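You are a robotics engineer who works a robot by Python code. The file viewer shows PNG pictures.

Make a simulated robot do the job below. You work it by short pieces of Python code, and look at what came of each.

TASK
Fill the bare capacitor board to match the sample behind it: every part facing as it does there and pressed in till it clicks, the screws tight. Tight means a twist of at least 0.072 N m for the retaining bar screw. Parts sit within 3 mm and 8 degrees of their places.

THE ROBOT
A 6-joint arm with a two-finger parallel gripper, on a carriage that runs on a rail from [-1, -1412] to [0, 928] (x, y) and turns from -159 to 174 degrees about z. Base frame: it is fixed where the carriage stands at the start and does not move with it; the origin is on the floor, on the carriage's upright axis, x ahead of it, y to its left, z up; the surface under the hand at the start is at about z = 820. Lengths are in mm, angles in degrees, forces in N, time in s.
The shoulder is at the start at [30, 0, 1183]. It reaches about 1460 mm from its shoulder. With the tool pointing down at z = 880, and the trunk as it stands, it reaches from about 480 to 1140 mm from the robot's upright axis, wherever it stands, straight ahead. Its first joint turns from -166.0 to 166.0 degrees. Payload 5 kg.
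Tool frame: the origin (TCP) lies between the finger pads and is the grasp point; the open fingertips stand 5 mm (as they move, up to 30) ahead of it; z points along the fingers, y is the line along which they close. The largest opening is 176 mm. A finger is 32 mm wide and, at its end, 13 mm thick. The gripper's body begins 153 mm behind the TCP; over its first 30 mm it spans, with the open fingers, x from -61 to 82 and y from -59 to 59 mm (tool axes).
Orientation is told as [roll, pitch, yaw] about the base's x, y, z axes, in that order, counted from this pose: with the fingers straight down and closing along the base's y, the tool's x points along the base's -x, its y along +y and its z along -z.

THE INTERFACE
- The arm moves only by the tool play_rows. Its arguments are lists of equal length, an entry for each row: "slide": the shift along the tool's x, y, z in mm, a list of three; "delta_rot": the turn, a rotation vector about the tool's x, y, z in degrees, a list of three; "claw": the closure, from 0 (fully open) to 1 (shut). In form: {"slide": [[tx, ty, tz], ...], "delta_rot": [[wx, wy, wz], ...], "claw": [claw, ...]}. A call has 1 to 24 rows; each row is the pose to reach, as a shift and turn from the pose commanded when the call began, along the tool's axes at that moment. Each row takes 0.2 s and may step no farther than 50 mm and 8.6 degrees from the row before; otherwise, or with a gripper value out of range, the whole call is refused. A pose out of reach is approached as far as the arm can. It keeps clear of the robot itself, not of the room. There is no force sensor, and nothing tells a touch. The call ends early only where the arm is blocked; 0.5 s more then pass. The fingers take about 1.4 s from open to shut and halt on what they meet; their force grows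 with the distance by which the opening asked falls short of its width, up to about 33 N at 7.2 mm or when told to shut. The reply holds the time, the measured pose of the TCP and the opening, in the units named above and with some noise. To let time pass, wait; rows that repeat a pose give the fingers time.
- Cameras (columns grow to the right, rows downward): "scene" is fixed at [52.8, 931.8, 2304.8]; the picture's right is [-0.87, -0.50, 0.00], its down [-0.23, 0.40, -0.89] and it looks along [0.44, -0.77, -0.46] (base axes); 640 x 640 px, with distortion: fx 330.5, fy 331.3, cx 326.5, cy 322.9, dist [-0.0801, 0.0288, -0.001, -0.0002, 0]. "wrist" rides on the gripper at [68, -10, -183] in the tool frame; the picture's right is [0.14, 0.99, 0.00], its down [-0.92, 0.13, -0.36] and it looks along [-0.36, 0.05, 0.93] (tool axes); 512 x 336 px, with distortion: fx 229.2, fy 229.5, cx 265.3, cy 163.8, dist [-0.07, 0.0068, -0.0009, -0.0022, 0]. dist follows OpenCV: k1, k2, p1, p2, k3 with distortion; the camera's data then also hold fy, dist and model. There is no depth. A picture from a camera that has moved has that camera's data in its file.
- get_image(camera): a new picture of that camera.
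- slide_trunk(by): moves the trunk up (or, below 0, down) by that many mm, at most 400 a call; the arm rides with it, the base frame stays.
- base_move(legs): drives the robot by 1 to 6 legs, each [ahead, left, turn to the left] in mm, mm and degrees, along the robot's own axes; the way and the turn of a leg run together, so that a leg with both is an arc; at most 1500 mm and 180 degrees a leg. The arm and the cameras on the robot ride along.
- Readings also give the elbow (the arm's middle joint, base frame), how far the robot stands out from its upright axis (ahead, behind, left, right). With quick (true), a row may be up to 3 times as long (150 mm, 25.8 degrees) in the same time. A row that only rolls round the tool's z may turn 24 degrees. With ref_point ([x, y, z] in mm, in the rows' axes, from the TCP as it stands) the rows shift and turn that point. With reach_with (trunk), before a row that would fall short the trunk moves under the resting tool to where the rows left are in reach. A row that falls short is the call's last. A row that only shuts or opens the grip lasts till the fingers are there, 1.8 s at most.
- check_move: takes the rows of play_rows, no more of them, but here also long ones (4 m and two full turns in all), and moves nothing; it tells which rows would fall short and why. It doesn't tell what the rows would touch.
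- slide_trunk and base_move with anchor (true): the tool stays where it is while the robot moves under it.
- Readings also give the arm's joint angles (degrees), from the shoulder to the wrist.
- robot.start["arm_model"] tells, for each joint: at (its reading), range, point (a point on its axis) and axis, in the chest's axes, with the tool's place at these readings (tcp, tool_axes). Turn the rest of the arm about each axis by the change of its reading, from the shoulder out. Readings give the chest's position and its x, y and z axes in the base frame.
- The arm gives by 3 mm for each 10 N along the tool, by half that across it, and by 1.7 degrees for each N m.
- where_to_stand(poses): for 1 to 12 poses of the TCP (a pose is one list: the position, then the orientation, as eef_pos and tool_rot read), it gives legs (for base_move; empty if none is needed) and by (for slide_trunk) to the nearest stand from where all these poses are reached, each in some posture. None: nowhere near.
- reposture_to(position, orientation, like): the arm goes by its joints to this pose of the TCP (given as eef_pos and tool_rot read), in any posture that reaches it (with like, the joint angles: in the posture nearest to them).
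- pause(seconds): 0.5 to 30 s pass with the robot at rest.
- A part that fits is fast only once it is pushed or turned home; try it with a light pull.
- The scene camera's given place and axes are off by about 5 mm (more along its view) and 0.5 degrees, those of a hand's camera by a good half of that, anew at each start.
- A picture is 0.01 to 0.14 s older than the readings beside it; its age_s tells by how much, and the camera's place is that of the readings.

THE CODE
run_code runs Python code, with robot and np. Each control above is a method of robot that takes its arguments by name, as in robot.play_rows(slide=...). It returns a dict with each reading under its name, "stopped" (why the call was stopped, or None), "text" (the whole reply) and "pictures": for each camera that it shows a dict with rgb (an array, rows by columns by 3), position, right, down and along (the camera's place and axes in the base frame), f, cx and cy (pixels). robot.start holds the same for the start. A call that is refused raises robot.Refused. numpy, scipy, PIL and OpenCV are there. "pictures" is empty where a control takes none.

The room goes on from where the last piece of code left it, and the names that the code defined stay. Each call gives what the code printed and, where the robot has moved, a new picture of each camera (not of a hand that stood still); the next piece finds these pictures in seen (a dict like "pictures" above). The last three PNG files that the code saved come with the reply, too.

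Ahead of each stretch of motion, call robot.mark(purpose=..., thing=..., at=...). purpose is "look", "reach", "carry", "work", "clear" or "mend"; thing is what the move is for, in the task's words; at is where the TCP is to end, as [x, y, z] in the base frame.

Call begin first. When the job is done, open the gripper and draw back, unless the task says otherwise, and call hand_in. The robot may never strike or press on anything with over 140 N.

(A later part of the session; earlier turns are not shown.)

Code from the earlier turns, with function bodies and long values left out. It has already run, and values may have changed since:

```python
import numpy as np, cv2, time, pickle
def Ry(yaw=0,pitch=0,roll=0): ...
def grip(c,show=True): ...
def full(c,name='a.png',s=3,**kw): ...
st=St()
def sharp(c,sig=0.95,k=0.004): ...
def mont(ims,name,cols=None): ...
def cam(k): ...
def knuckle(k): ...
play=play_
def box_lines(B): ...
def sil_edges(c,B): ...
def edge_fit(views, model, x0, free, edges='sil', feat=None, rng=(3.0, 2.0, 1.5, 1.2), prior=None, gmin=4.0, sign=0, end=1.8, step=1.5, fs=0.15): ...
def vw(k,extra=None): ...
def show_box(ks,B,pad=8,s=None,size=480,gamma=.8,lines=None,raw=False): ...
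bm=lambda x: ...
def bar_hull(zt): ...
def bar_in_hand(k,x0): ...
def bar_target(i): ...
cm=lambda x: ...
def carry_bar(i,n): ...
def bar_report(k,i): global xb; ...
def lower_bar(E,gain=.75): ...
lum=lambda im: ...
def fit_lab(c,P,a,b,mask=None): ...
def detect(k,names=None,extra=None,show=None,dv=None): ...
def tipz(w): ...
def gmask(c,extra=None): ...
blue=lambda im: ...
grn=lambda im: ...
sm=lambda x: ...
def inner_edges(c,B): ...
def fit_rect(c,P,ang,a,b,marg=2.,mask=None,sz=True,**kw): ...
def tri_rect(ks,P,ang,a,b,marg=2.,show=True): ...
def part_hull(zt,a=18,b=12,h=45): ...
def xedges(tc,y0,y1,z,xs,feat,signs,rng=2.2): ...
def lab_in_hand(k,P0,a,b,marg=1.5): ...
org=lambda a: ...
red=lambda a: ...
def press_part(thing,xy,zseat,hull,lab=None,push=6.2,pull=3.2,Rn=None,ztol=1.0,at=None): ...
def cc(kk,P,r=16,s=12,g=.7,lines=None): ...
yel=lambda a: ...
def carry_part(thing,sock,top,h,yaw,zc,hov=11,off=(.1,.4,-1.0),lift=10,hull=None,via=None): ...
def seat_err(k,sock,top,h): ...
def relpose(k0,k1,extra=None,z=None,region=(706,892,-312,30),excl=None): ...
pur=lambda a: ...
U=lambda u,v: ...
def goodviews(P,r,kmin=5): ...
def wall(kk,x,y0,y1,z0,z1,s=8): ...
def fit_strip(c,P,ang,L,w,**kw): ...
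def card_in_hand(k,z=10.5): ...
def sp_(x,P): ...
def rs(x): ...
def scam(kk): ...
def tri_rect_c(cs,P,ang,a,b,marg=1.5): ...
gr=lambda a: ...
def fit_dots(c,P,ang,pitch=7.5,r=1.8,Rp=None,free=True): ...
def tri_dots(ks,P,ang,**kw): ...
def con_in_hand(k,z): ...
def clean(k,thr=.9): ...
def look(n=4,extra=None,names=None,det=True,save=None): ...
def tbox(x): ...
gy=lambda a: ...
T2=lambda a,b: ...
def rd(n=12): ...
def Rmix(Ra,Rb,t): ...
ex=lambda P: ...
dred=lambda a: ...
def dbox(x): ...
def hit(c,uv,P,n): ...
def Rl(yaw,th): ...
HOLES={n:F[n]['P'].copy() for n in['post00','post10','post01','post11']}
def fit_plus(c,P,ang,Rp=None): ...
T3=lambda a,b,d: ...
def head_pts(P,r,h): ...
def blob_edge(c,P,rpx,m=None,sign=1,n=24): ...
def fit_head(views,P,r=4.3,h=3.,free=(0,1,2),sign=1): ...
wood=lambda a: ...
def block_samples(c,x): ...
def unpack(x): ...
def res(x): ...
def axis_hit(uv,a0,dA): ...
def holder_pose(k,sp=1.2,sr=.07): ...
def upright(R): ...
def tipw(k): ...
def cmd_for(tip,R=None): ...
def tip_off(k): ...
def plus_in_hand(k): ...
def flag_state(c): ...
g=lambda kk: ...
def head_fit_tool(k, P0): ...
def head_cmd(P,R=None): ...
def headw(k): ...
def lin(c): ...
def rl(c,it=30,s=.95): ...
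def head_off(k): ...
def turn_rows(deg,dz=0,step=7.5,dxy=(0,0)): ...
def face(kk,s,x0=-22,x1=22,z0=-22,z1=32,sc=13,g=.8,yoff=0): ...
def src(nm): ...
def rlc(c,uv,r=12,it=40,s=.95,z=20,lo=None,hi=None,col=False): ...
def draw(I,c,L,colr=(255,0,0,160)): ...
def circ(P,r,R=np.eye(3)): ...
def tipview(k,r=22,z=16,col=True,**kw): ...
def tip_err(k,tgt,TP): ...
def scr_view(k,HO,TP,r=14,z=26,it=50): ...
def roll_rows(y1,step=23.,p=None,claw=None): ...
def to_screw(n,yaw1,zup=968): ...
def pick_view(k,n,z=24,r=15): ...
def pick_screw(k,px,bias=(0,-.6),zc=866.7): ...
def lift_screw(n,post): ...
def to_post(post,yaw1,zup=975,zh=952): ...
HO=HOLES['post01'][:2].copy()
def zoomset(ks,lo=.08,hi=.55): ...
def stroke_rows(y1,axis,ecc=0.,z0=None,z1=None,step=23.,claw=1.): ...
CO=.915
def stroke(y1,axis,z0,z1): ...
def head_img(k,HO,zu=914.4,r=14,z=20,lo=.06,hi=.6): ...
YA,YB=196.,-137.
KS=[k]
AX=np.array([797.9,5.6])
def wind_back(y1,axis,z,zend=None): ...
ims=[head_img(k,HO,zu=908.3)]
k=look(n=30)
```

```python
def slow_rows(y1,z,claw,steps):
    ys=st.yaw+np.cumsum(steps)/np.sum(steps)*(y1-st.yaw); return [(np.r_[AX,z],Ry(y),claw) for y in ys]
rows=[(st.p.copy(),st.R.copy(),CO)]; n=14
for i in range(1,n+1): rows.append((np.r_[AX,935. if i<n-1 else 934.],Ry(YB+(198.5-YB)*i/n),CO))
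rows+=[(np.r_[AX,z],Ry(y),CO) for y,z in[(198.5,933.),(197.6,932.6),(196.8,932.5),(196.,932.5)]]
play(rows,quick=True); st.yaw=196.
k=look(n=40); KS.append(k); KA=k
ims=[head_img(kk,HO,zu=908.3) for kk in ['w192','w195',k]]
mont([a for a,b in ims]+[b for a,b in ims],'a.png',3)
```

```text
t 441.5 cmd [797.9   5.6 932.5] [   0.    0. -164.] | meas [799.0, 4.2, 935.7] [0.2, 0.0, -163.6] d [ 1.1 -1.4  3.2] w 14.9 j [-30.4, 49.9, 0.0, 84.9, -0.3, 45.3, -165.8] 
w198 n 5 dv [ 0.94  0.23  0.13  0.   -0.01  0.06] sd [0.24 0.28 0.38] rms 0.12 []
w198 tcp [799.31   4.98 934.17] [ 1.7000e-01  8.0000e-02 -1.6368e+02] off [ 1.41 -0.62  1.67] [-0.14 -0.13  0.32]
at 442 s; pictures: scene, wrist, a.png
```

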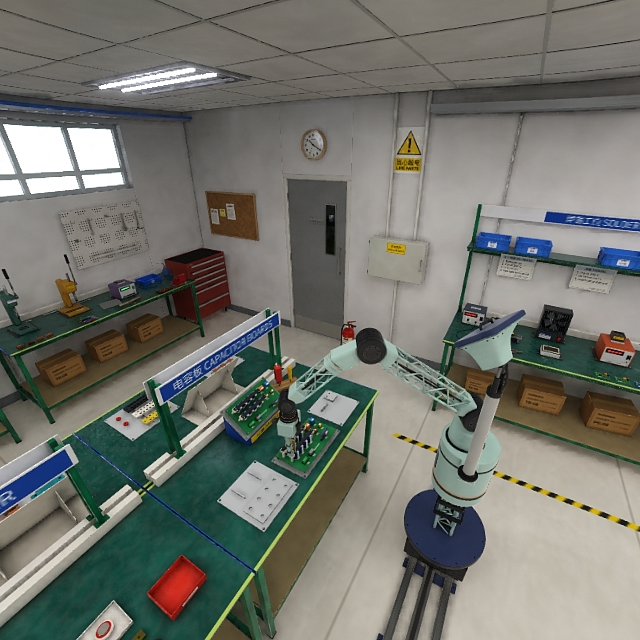

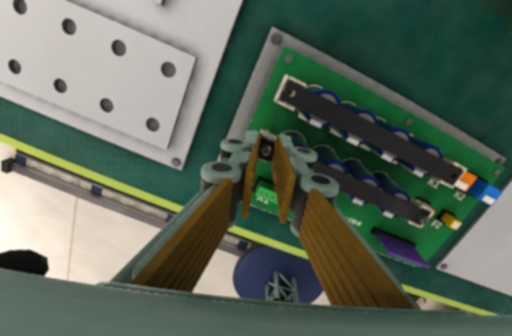

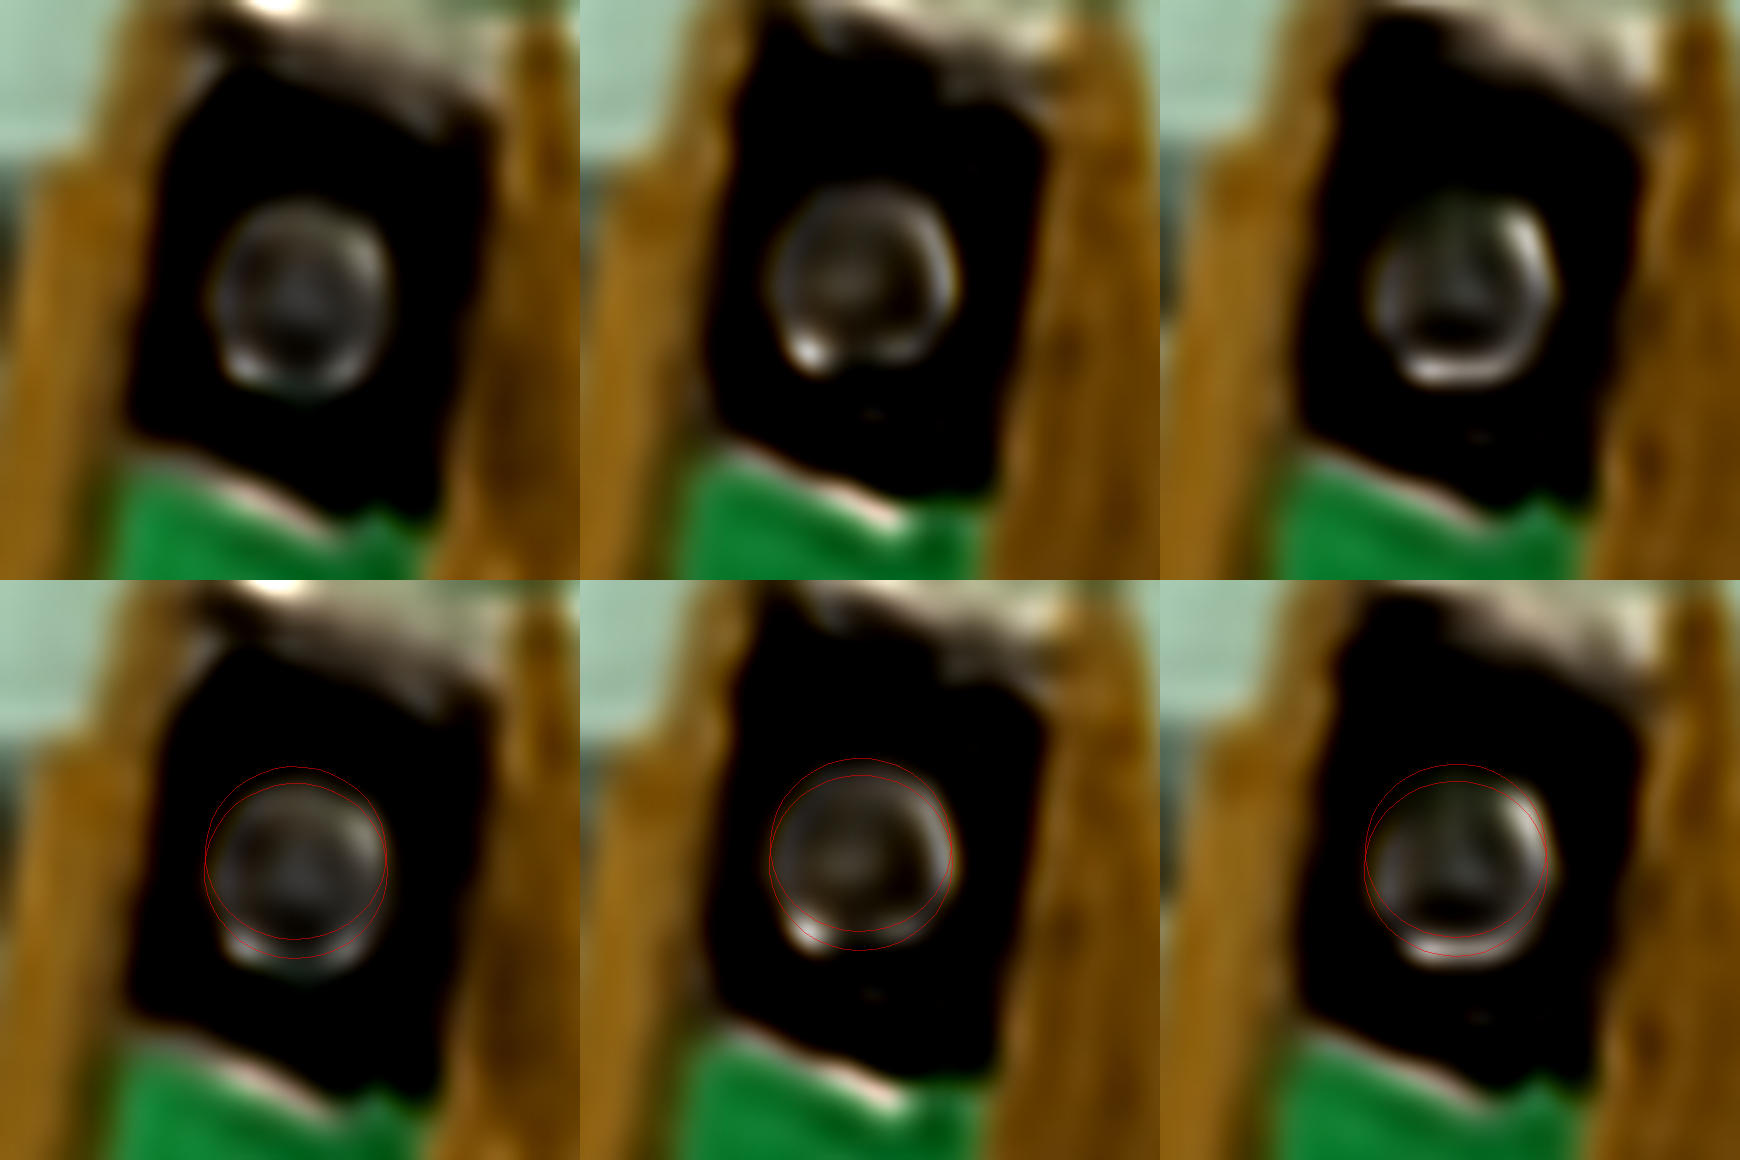

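```python
rows=[(st.p.copy(),st.R.copy(),1.)]+slow_rows(166.,932.5,1.,[8,8,6,4,2,1,.8,.8])
play(rows); st.yaw=166.
k=look(n=40); KS.append(k)
mont(head_img(k,HO,zu=908.3),'a.png')
```

```text
t 444.1 cmd [797.9   5.6 932.5] [  0.   0. 166.] | meas [800.2, 4.7, 934.9] [0.3, -0.2, 166.2] d [ 2.3 -0.9  2.4] w 8.8 j [-30.3, 50.1, 0.0, 84.5, -0.1, 45.8, -135.7] 
w199 n 2 dv [-0.37 -1.14  0.2  -0.03  0.01 -0.01] sd [0.25 0.27 0.45] rms 0.14 []
w199 tcp [799.42   5.55 933.74] [  0.24  -0.26 166.02] off [ 1.52 -0.05  1.24] [-0.17  0.31  0.02]
at 444 s; pictures: scene, wrist, a.png
```

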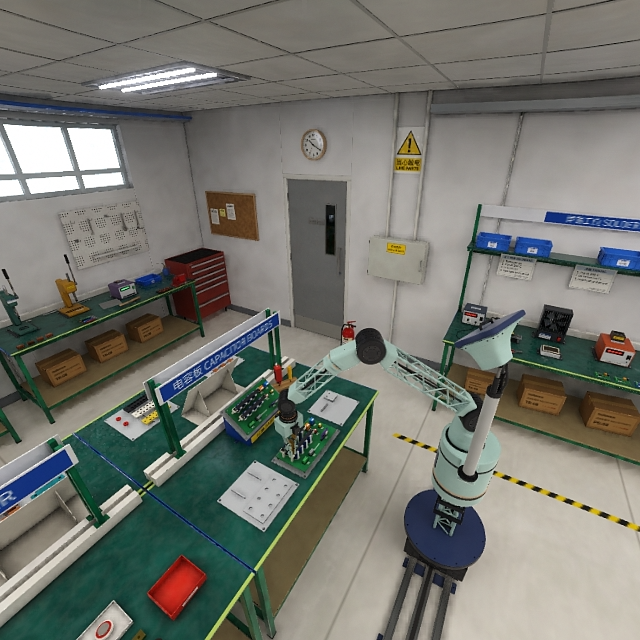

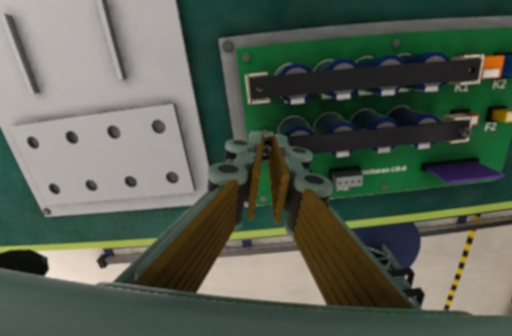

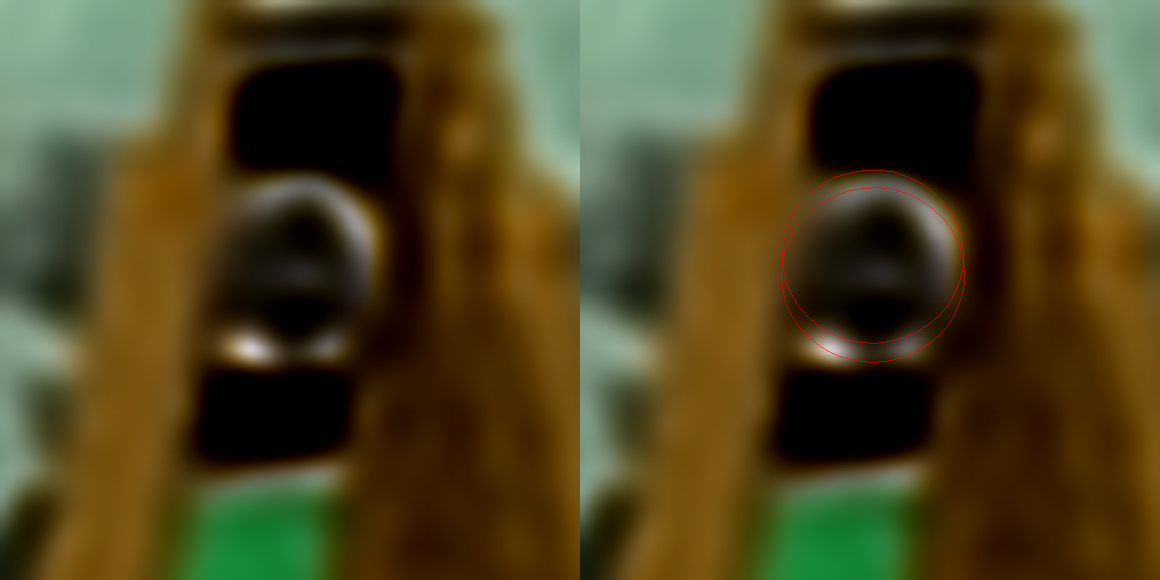

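```python
r=play(stroke_rows(YB,AX,z0=932.5,z1=932.5,step=23.9),quick=True); st.yaw=YB
k=look(n=30); KS.append(k); ims=[head_img(KA,HO,zu=908.3),head_img(k,HO,zu=908.3)]
mont([a for a,b in ims]+[b for a,b in ims],'a.png',2)
```

```text
t 448.0 cmd [797.9   5.6 932.5] [   0.    0. -137.] | meas [799.4, 5.9, 934.2] [-0.1, 0.2, -137.4] d [1.5 0.3 1.7] w 8.8 j [-30.3, 49.8, 0.0, 85.2, 0.2, 44.9, 167.4] 
w200 n 3 dv [-1.05  0.37  0.2  -0.02  0.01 -0.06] sd [0.28 0.32 0.46] rms 0.19 []
w200 tcp [798.25   4.56 933.63] [  -0.19    0.18 -137.44] off [ 0.35 -1.04  1.13] [ 0.26 -0.   -0.44]
at 448 s; pictures: scene, wrist, a.png
```

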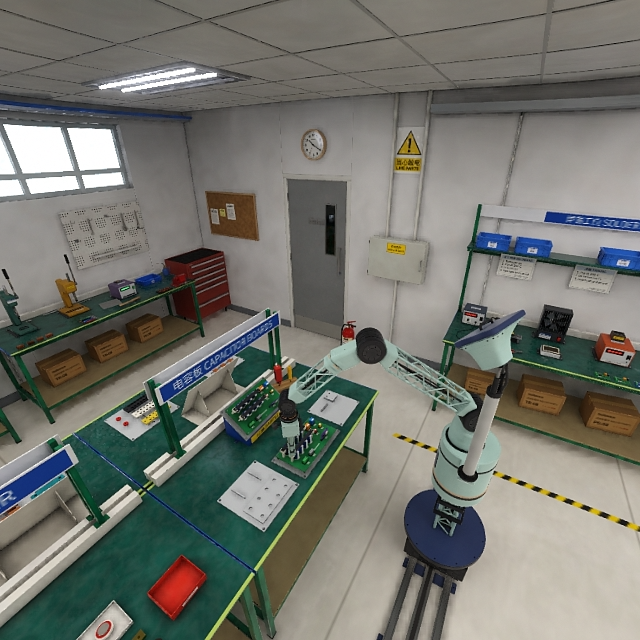

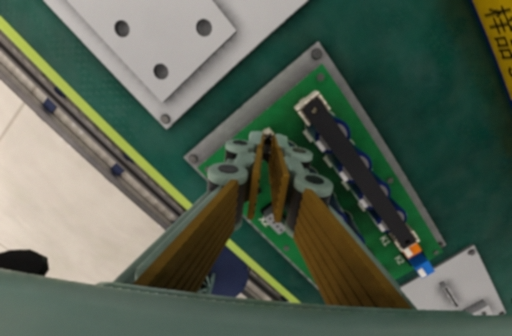

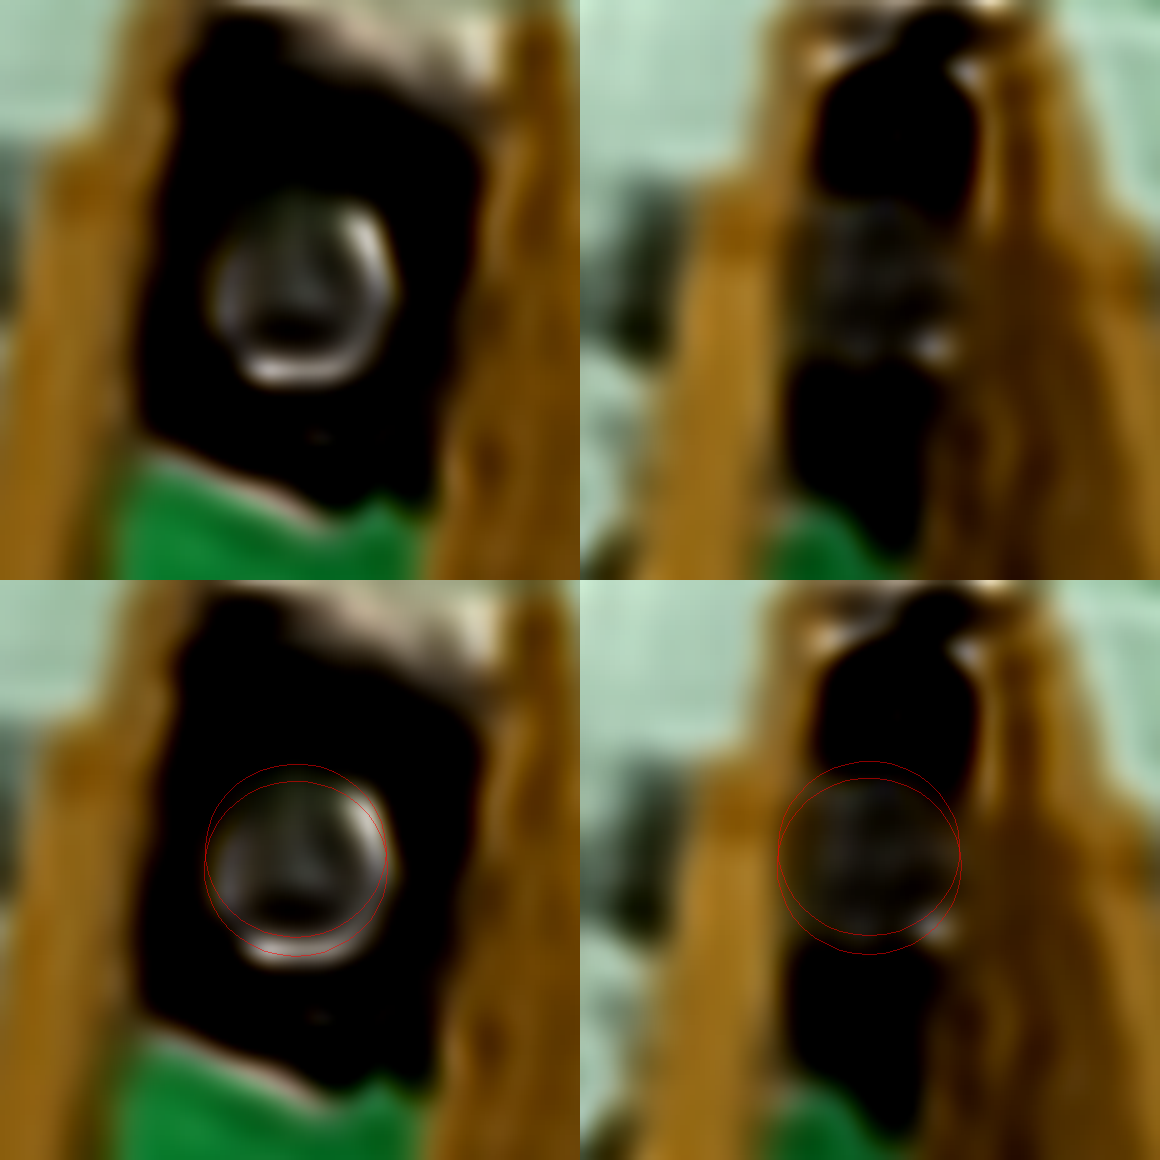

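```python
robot.mark(purpose='clear',thing='retaining bar screw',at=[797.9,5.6,965])
grip(.905)
rows=to_screw('s11',25.,zup=966)
print(min(p[2] for p,R,c in rows if p[1]>-330 and np.linalg.norm(p[:2]-HO)>15))
play(rows); st.yaw=25.
k=look(n=20); ims=pick_view(k,'s11'); mont(ims,'a.png')
```

```text
t 448.7 cmd [797.9   5.6 932.5] [   0.    0. -137.] | meas [798.4, 4.9, 934.9] [-0.2, 0.4, -137.2] d [ 0.5 -0.7  2.4] w 16.1 j [-30.2, 49.7, 0.0, 85.4, 0.3, 44.7, 167.2] 
25 rows
960.9357684017876
long path 25
t 454.6 cmd [ 903.9 -541.3  880. ] [ 0.  0. 25.] | meas [903.3, -542.4, 878.9] [0.0, -0.1, 24.9] d [-0.6 -1.1 -1.1] w 16.4 j [6.4, 52.5, 0.0, 87.5, 0.1, 40.2, -31.3] 
w201 n 3 dv [-1.01 -0.43 -0.67 -0.03  0.01  0.06] sd [0.25 0.32 0.33] rms 0.22 []
w201 tcp [ 903.62 -541.7   879.15] [ 0.06 -0.06 24.85] off [-0.24 -0.4  -0.85] [ 0.08 -0.03 -0.15]
org (np.float64(248.5), np.float64(130.5), 24)
at 455 s; pictures: scene, wrist, a.png
```

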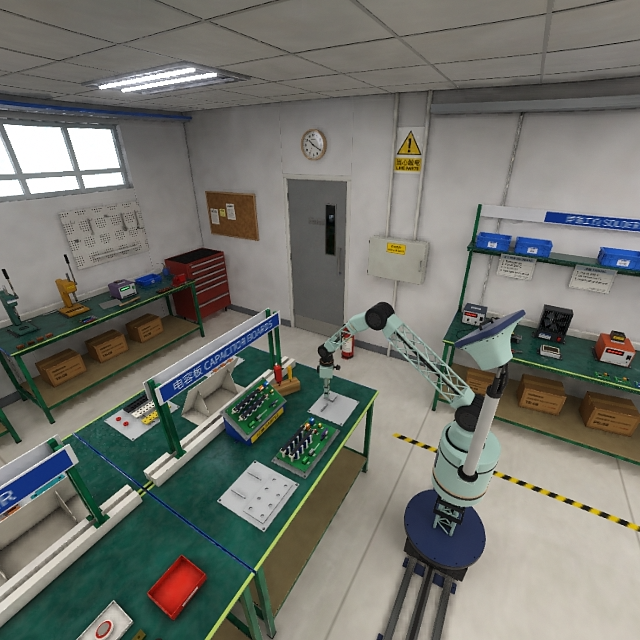

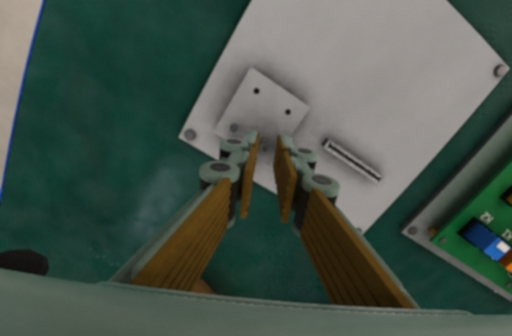

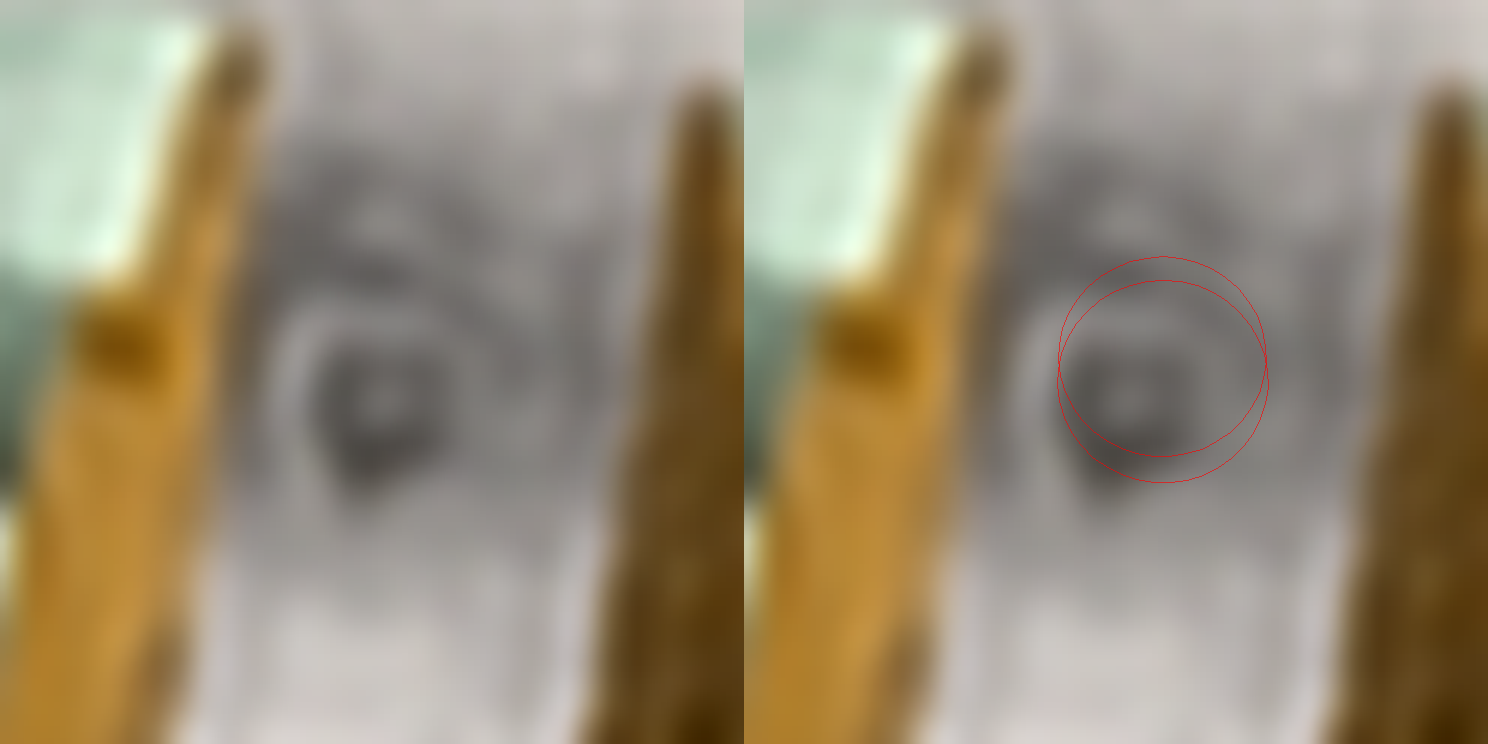

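```python
KG=k=pick_screw(k,(384,398),bias=(0,0)); tipview(k).save('a.png')
```

```text
screw [ 904.95 -542.54  846.  ] tool [-0.82 -1.35 33.15]
t 460.6 cmd [ 905.1 -542.1  866.7] [ 0.  0. 25.] | meas [905.0, -542.7, 869.4] [0.0, -0.1, 24.7] d [-0.1 -0.6  2.7] w 8.7 j [6.4, 53.3, 0.0, 87.2, 0.0, 39.5, -31.1] 
w202 n 3 dv [ 0.   -0.13  0.28  0.    0.    0.03] sd [0.24 0.31 0.31] rms 0.13 []
w202 tcp [ 905.19 -542.75  868.47] [-0.09  0.   24.71] off [ 0.13 -0.7   1.77] [-0.08 -0.03 -0.29]
at 461 s; pictures: scene, wrist, a.png
```

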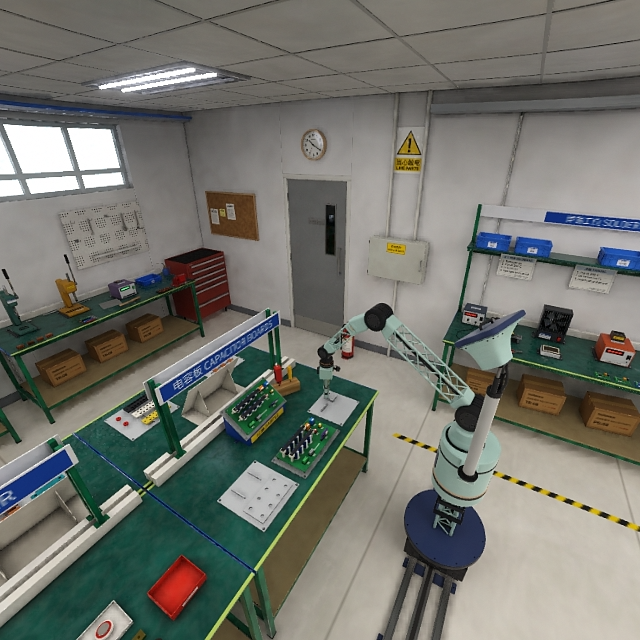

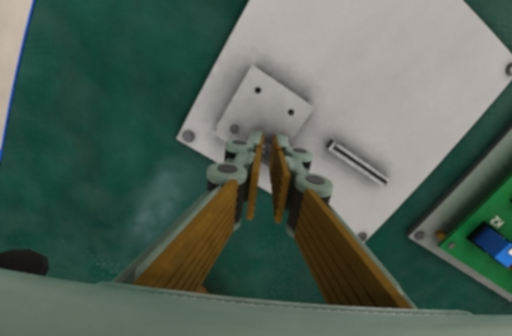

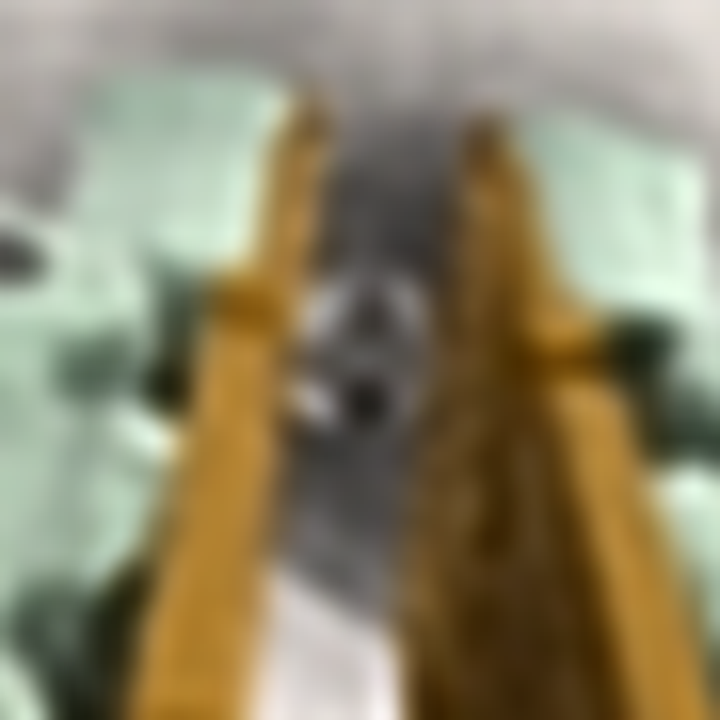

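```python
KH=k=lift_screw('s11','post11')
```

```text
t 462.4 cmd [ 899.1 -526.1  912. ] [ 0.  0. 35.] | meas [897.4, -527.5, 911.7] [0.2, 0.0, 34.9] d [-1.7 -1.4 -0.3] w 8.7 j [5.5, 50.0, 0.0, 88.2, 0.1, 42.0, -40.4] 
w203 n 6 dv [ 0.48 -0.12 -1.12 -0.07 -0.04  0.02] sd [0.26 0.31 0.32] rms 0.15 []
w203 tcp [ 897.23 -527.51  911.99] [ 0.12  0.12 34.69] off [-1.83 -1.46 -0.01] [ 0.03  0.17 -0.31]
at 462 s; pictures: scene, wrist, a.png
```

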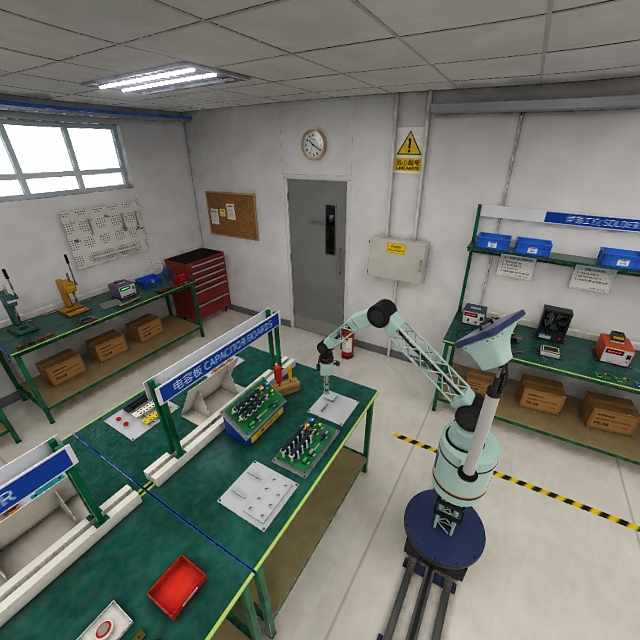

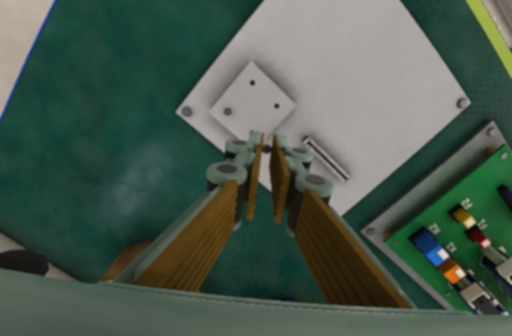

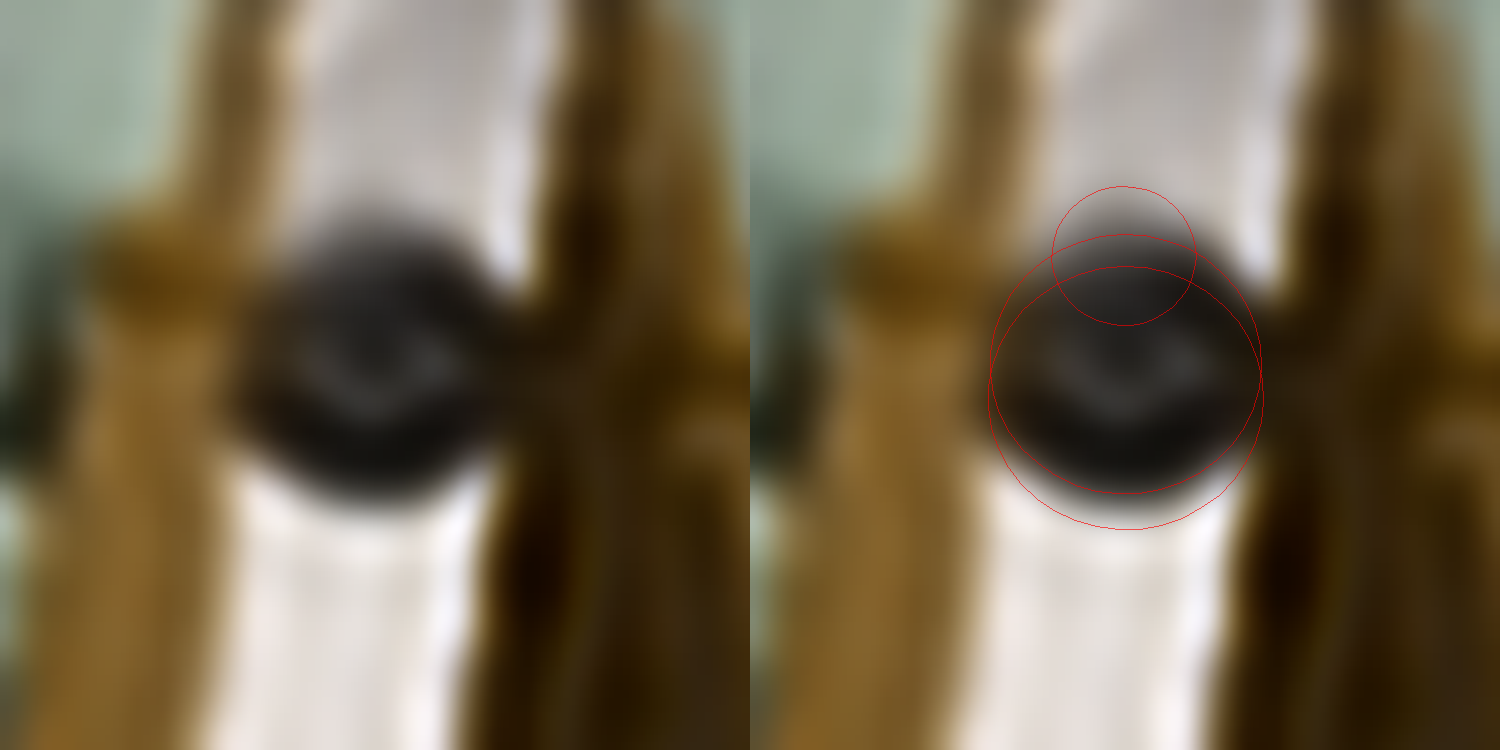

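```python
HO=HOLES['post11'][:2].copy(); TP=np.array([-.2,0,37.7]); TG=HO+[0,-.3]
rows=to_post('post11',165.,zup=972,zh=950.5); play(rows); st.yaw=165.
k=look(n=40); e,t=tip_err(k,TG,TP); full(sharp(cam(k),.9,.02),'a.png'); mont(zoomset([KH,k]),'b.png',2)
```

```text
20 rows; lowest tip over the board 927.9511301222949
t 466.8 cmd [854.7   5.4 950.5] [  0.   0. 165.] | meas [858.5, 4.7, 951.8] [0.0, 0.1, 164.8] d [ 3.8 -0.7  1.3] w 8.7 j [-28.5, 52.7, 0.0, 75.7, 0.0, 51.5, -136.3] 
w204 n 2 dv [ 0.08  0.13 -0.37  0.03 -0.01 -0.02] sd [0.3  0.31 0.45] rms 0.09 []
w204 tcp [857.13   4.69 950.91] [-2.8000e-01  8.0000e-02  1.6475e+02] off [ 2.4  -0.75  0.41] [ 0.25 -0.15 -0.25]
  tip [857.03   4.9  913.21] err [ 2.3  -0.23]
at 467 s; pictures: scene, wrist, a.png, b.png
```

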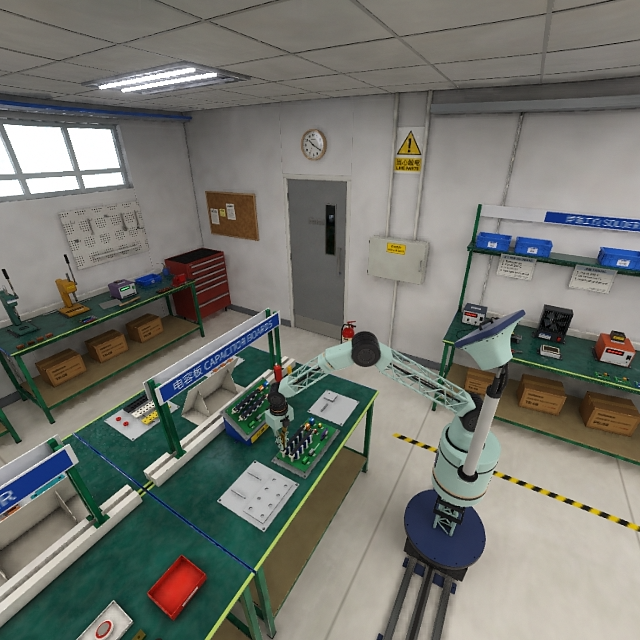

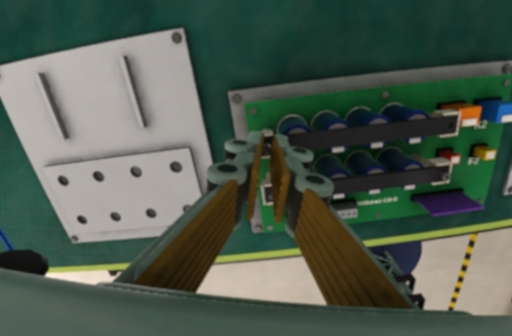

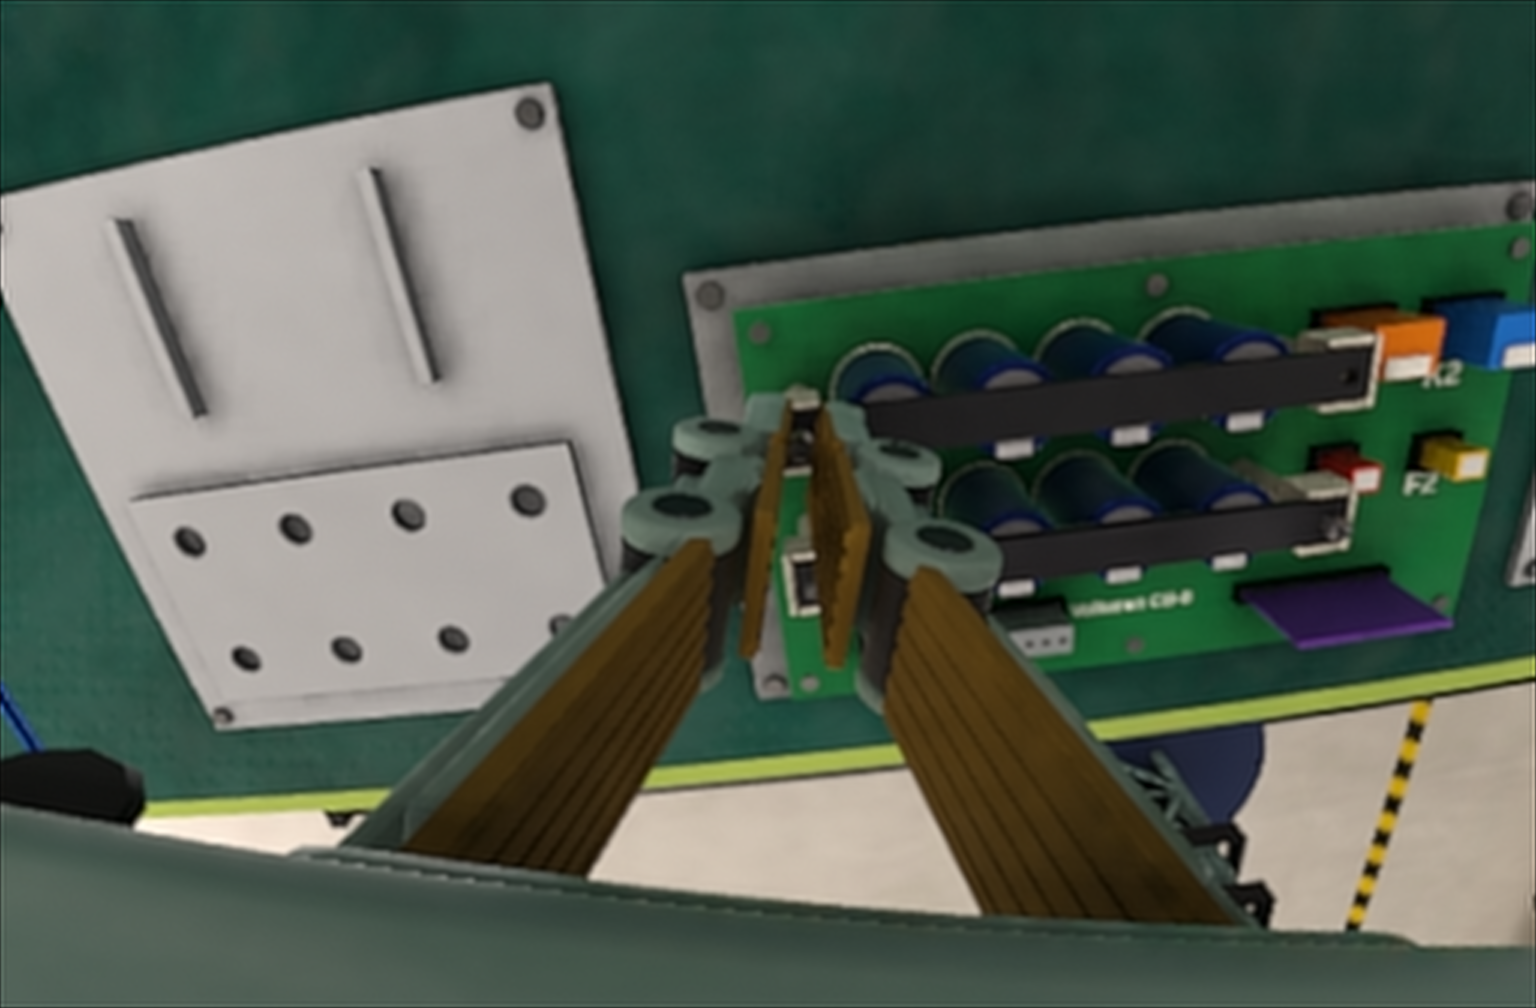

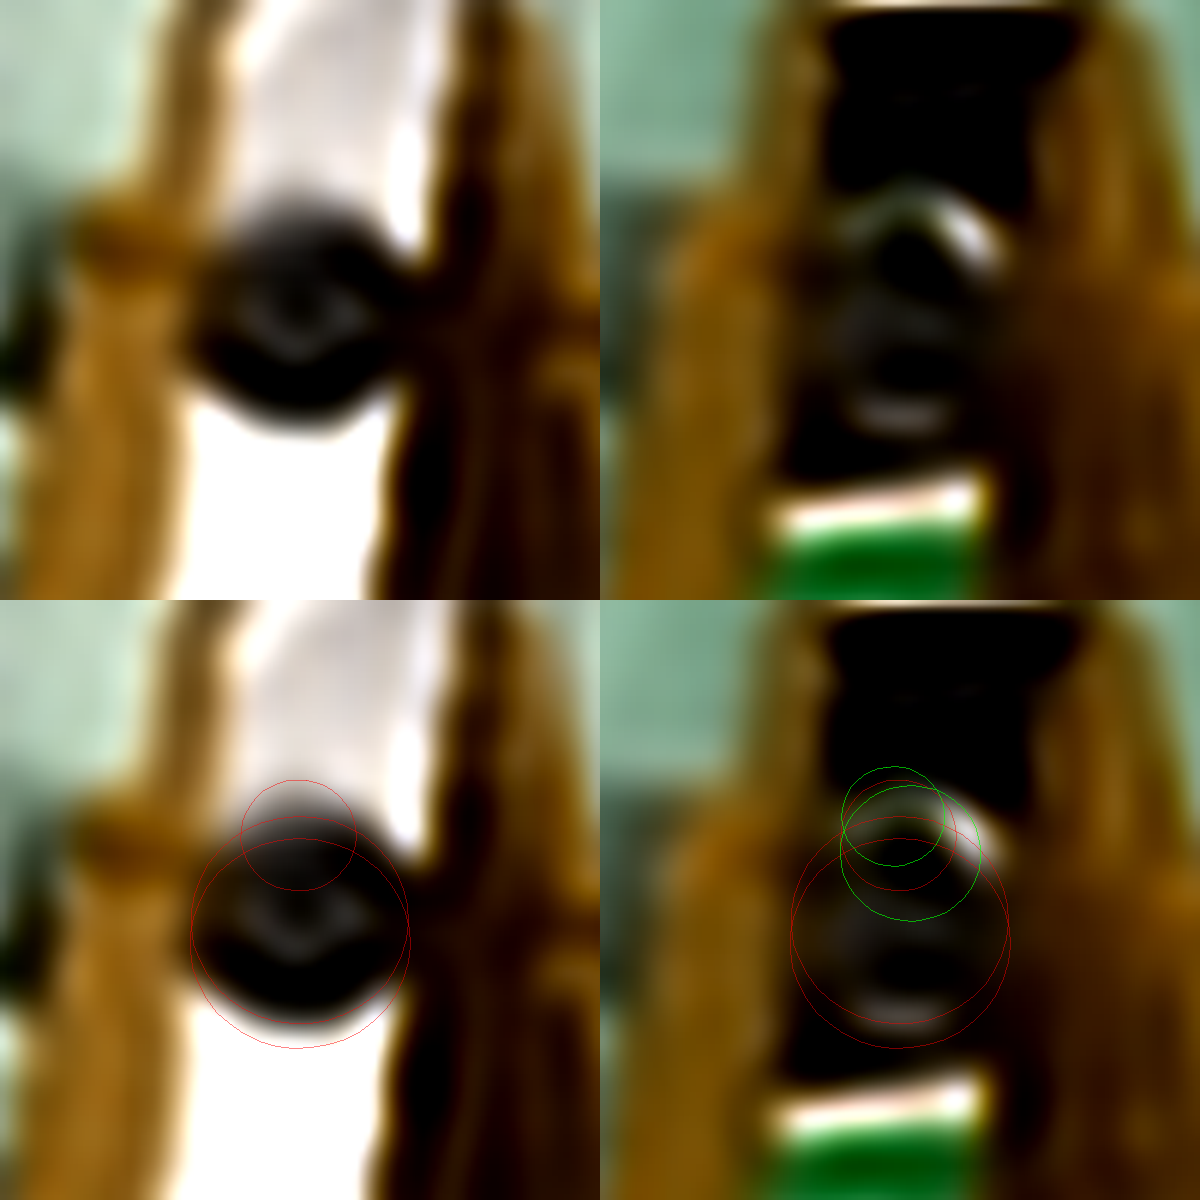

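```python
k0=k; q=st.p[:2]-e*[.6,.6]
play([(np.r_[q,949.3],st.R.copy(),1.),(np.r_[q,947.8],st.R.copy(),1.)])
k=look(n=30); e,t=tip_err(k,TG,TP)
mont(zoomset([k0,k]),'a.png',2)
```

```text
t 467.4 cmd [853.3   5.6 947.8] [  0.   0. 165.] | meas [855.6, 5.1, 948.3] [-0.1, 0.1, 164.8] d [ 2.3 -0.5  0.5] w 8.7 j [-28.6, 52.7, 0.0, 76.2, 0.1, 51.0, -136.3] 
w205 n 3 dv [ 0.96  0.28 -0.09  0.01 -0.02 -0.  ] sd [0.33 0.29 0.42] rms 0.22 []
w205 tcp [854.2    4.96 946.85] [-1.9000e-01  4.0000e-02  1.6474e+02] off [ 0.85 -0.61 -0.95] [ 0.17 -0.09 -0.26]
  tip [854.07   5.13 909.15] err [-0.66 -0.  ]
at 467 s; pictures: scene, wrist, a.png
```

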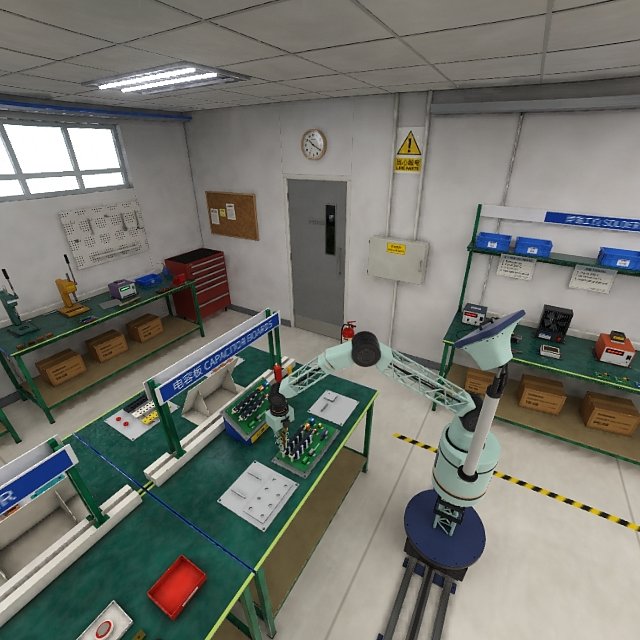

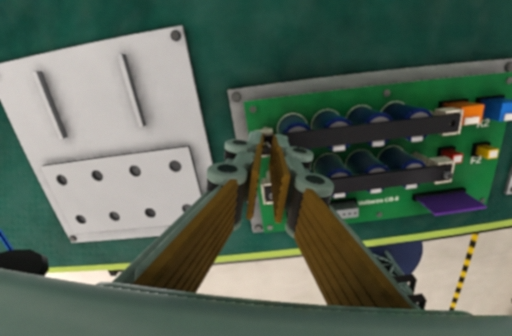

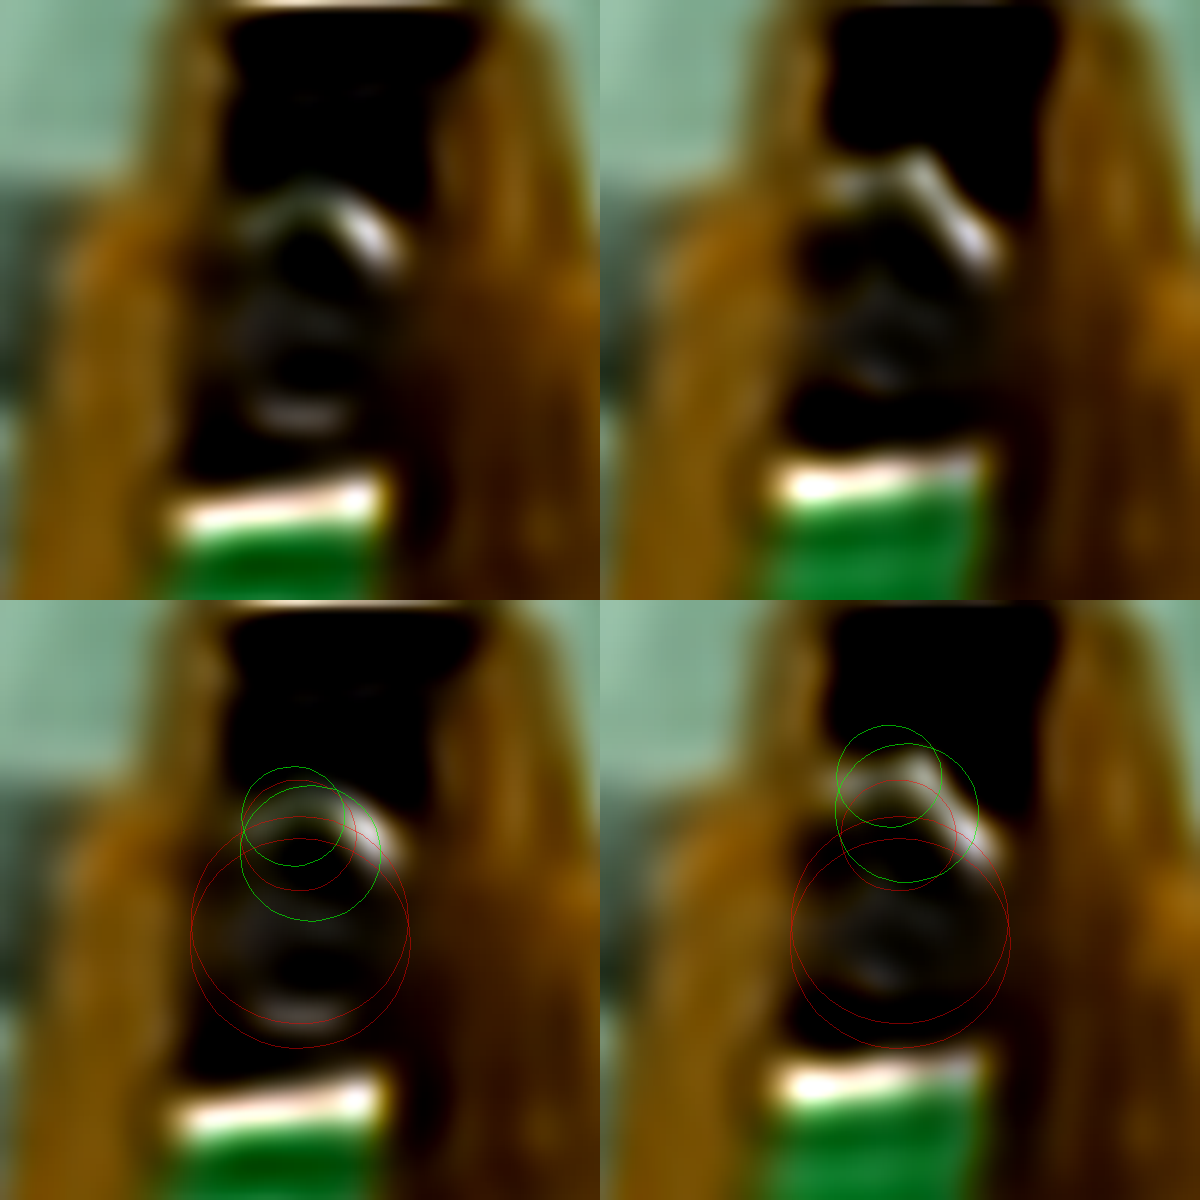

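```python
k0=k; q=st.p[:2]+[.4,-.1]
play([(np.r_[q,947.2],st.R.copy(),1.),(np.r_[q,945.4],st.R.copy(),1.),(np.r_[q,943.2],st.R.copy(),1.)])
k=look(n=30); e,t=tip_err(k,TG,TP)
mont(zoomset([k0,k]),'a.png',2)
```

```text
t 468.4 cmd [853.7   5.5 943.2] [  0.   0. 165.] | meas [855.3, 5.0, 944.2] [-0.1, 0.1, 164.8] d [ 1.6 -0.5  1. ] w 8.7 j [-28.5, 52.9, 0.0, 76.2, 0.1, 50.7, -136.3] 
w206 n 3 dv [ 0.55  0.04  0.25 -0.02 -0.    0.01] sd [0.29 0.28 0.42] rms 0.1 []
w206 tcp [854.88   4.73 943.15] [-3.000e-01  5.000e-02  1.647e+02] off [ 1.13 -0.74 -0.05] [ 0.28 -0.13 -0.3 ]
  tip [854.77   4.96 905.45] err [ 0.04 -0.17]
at 468 s; pictures: scene, wrist, a.png
```

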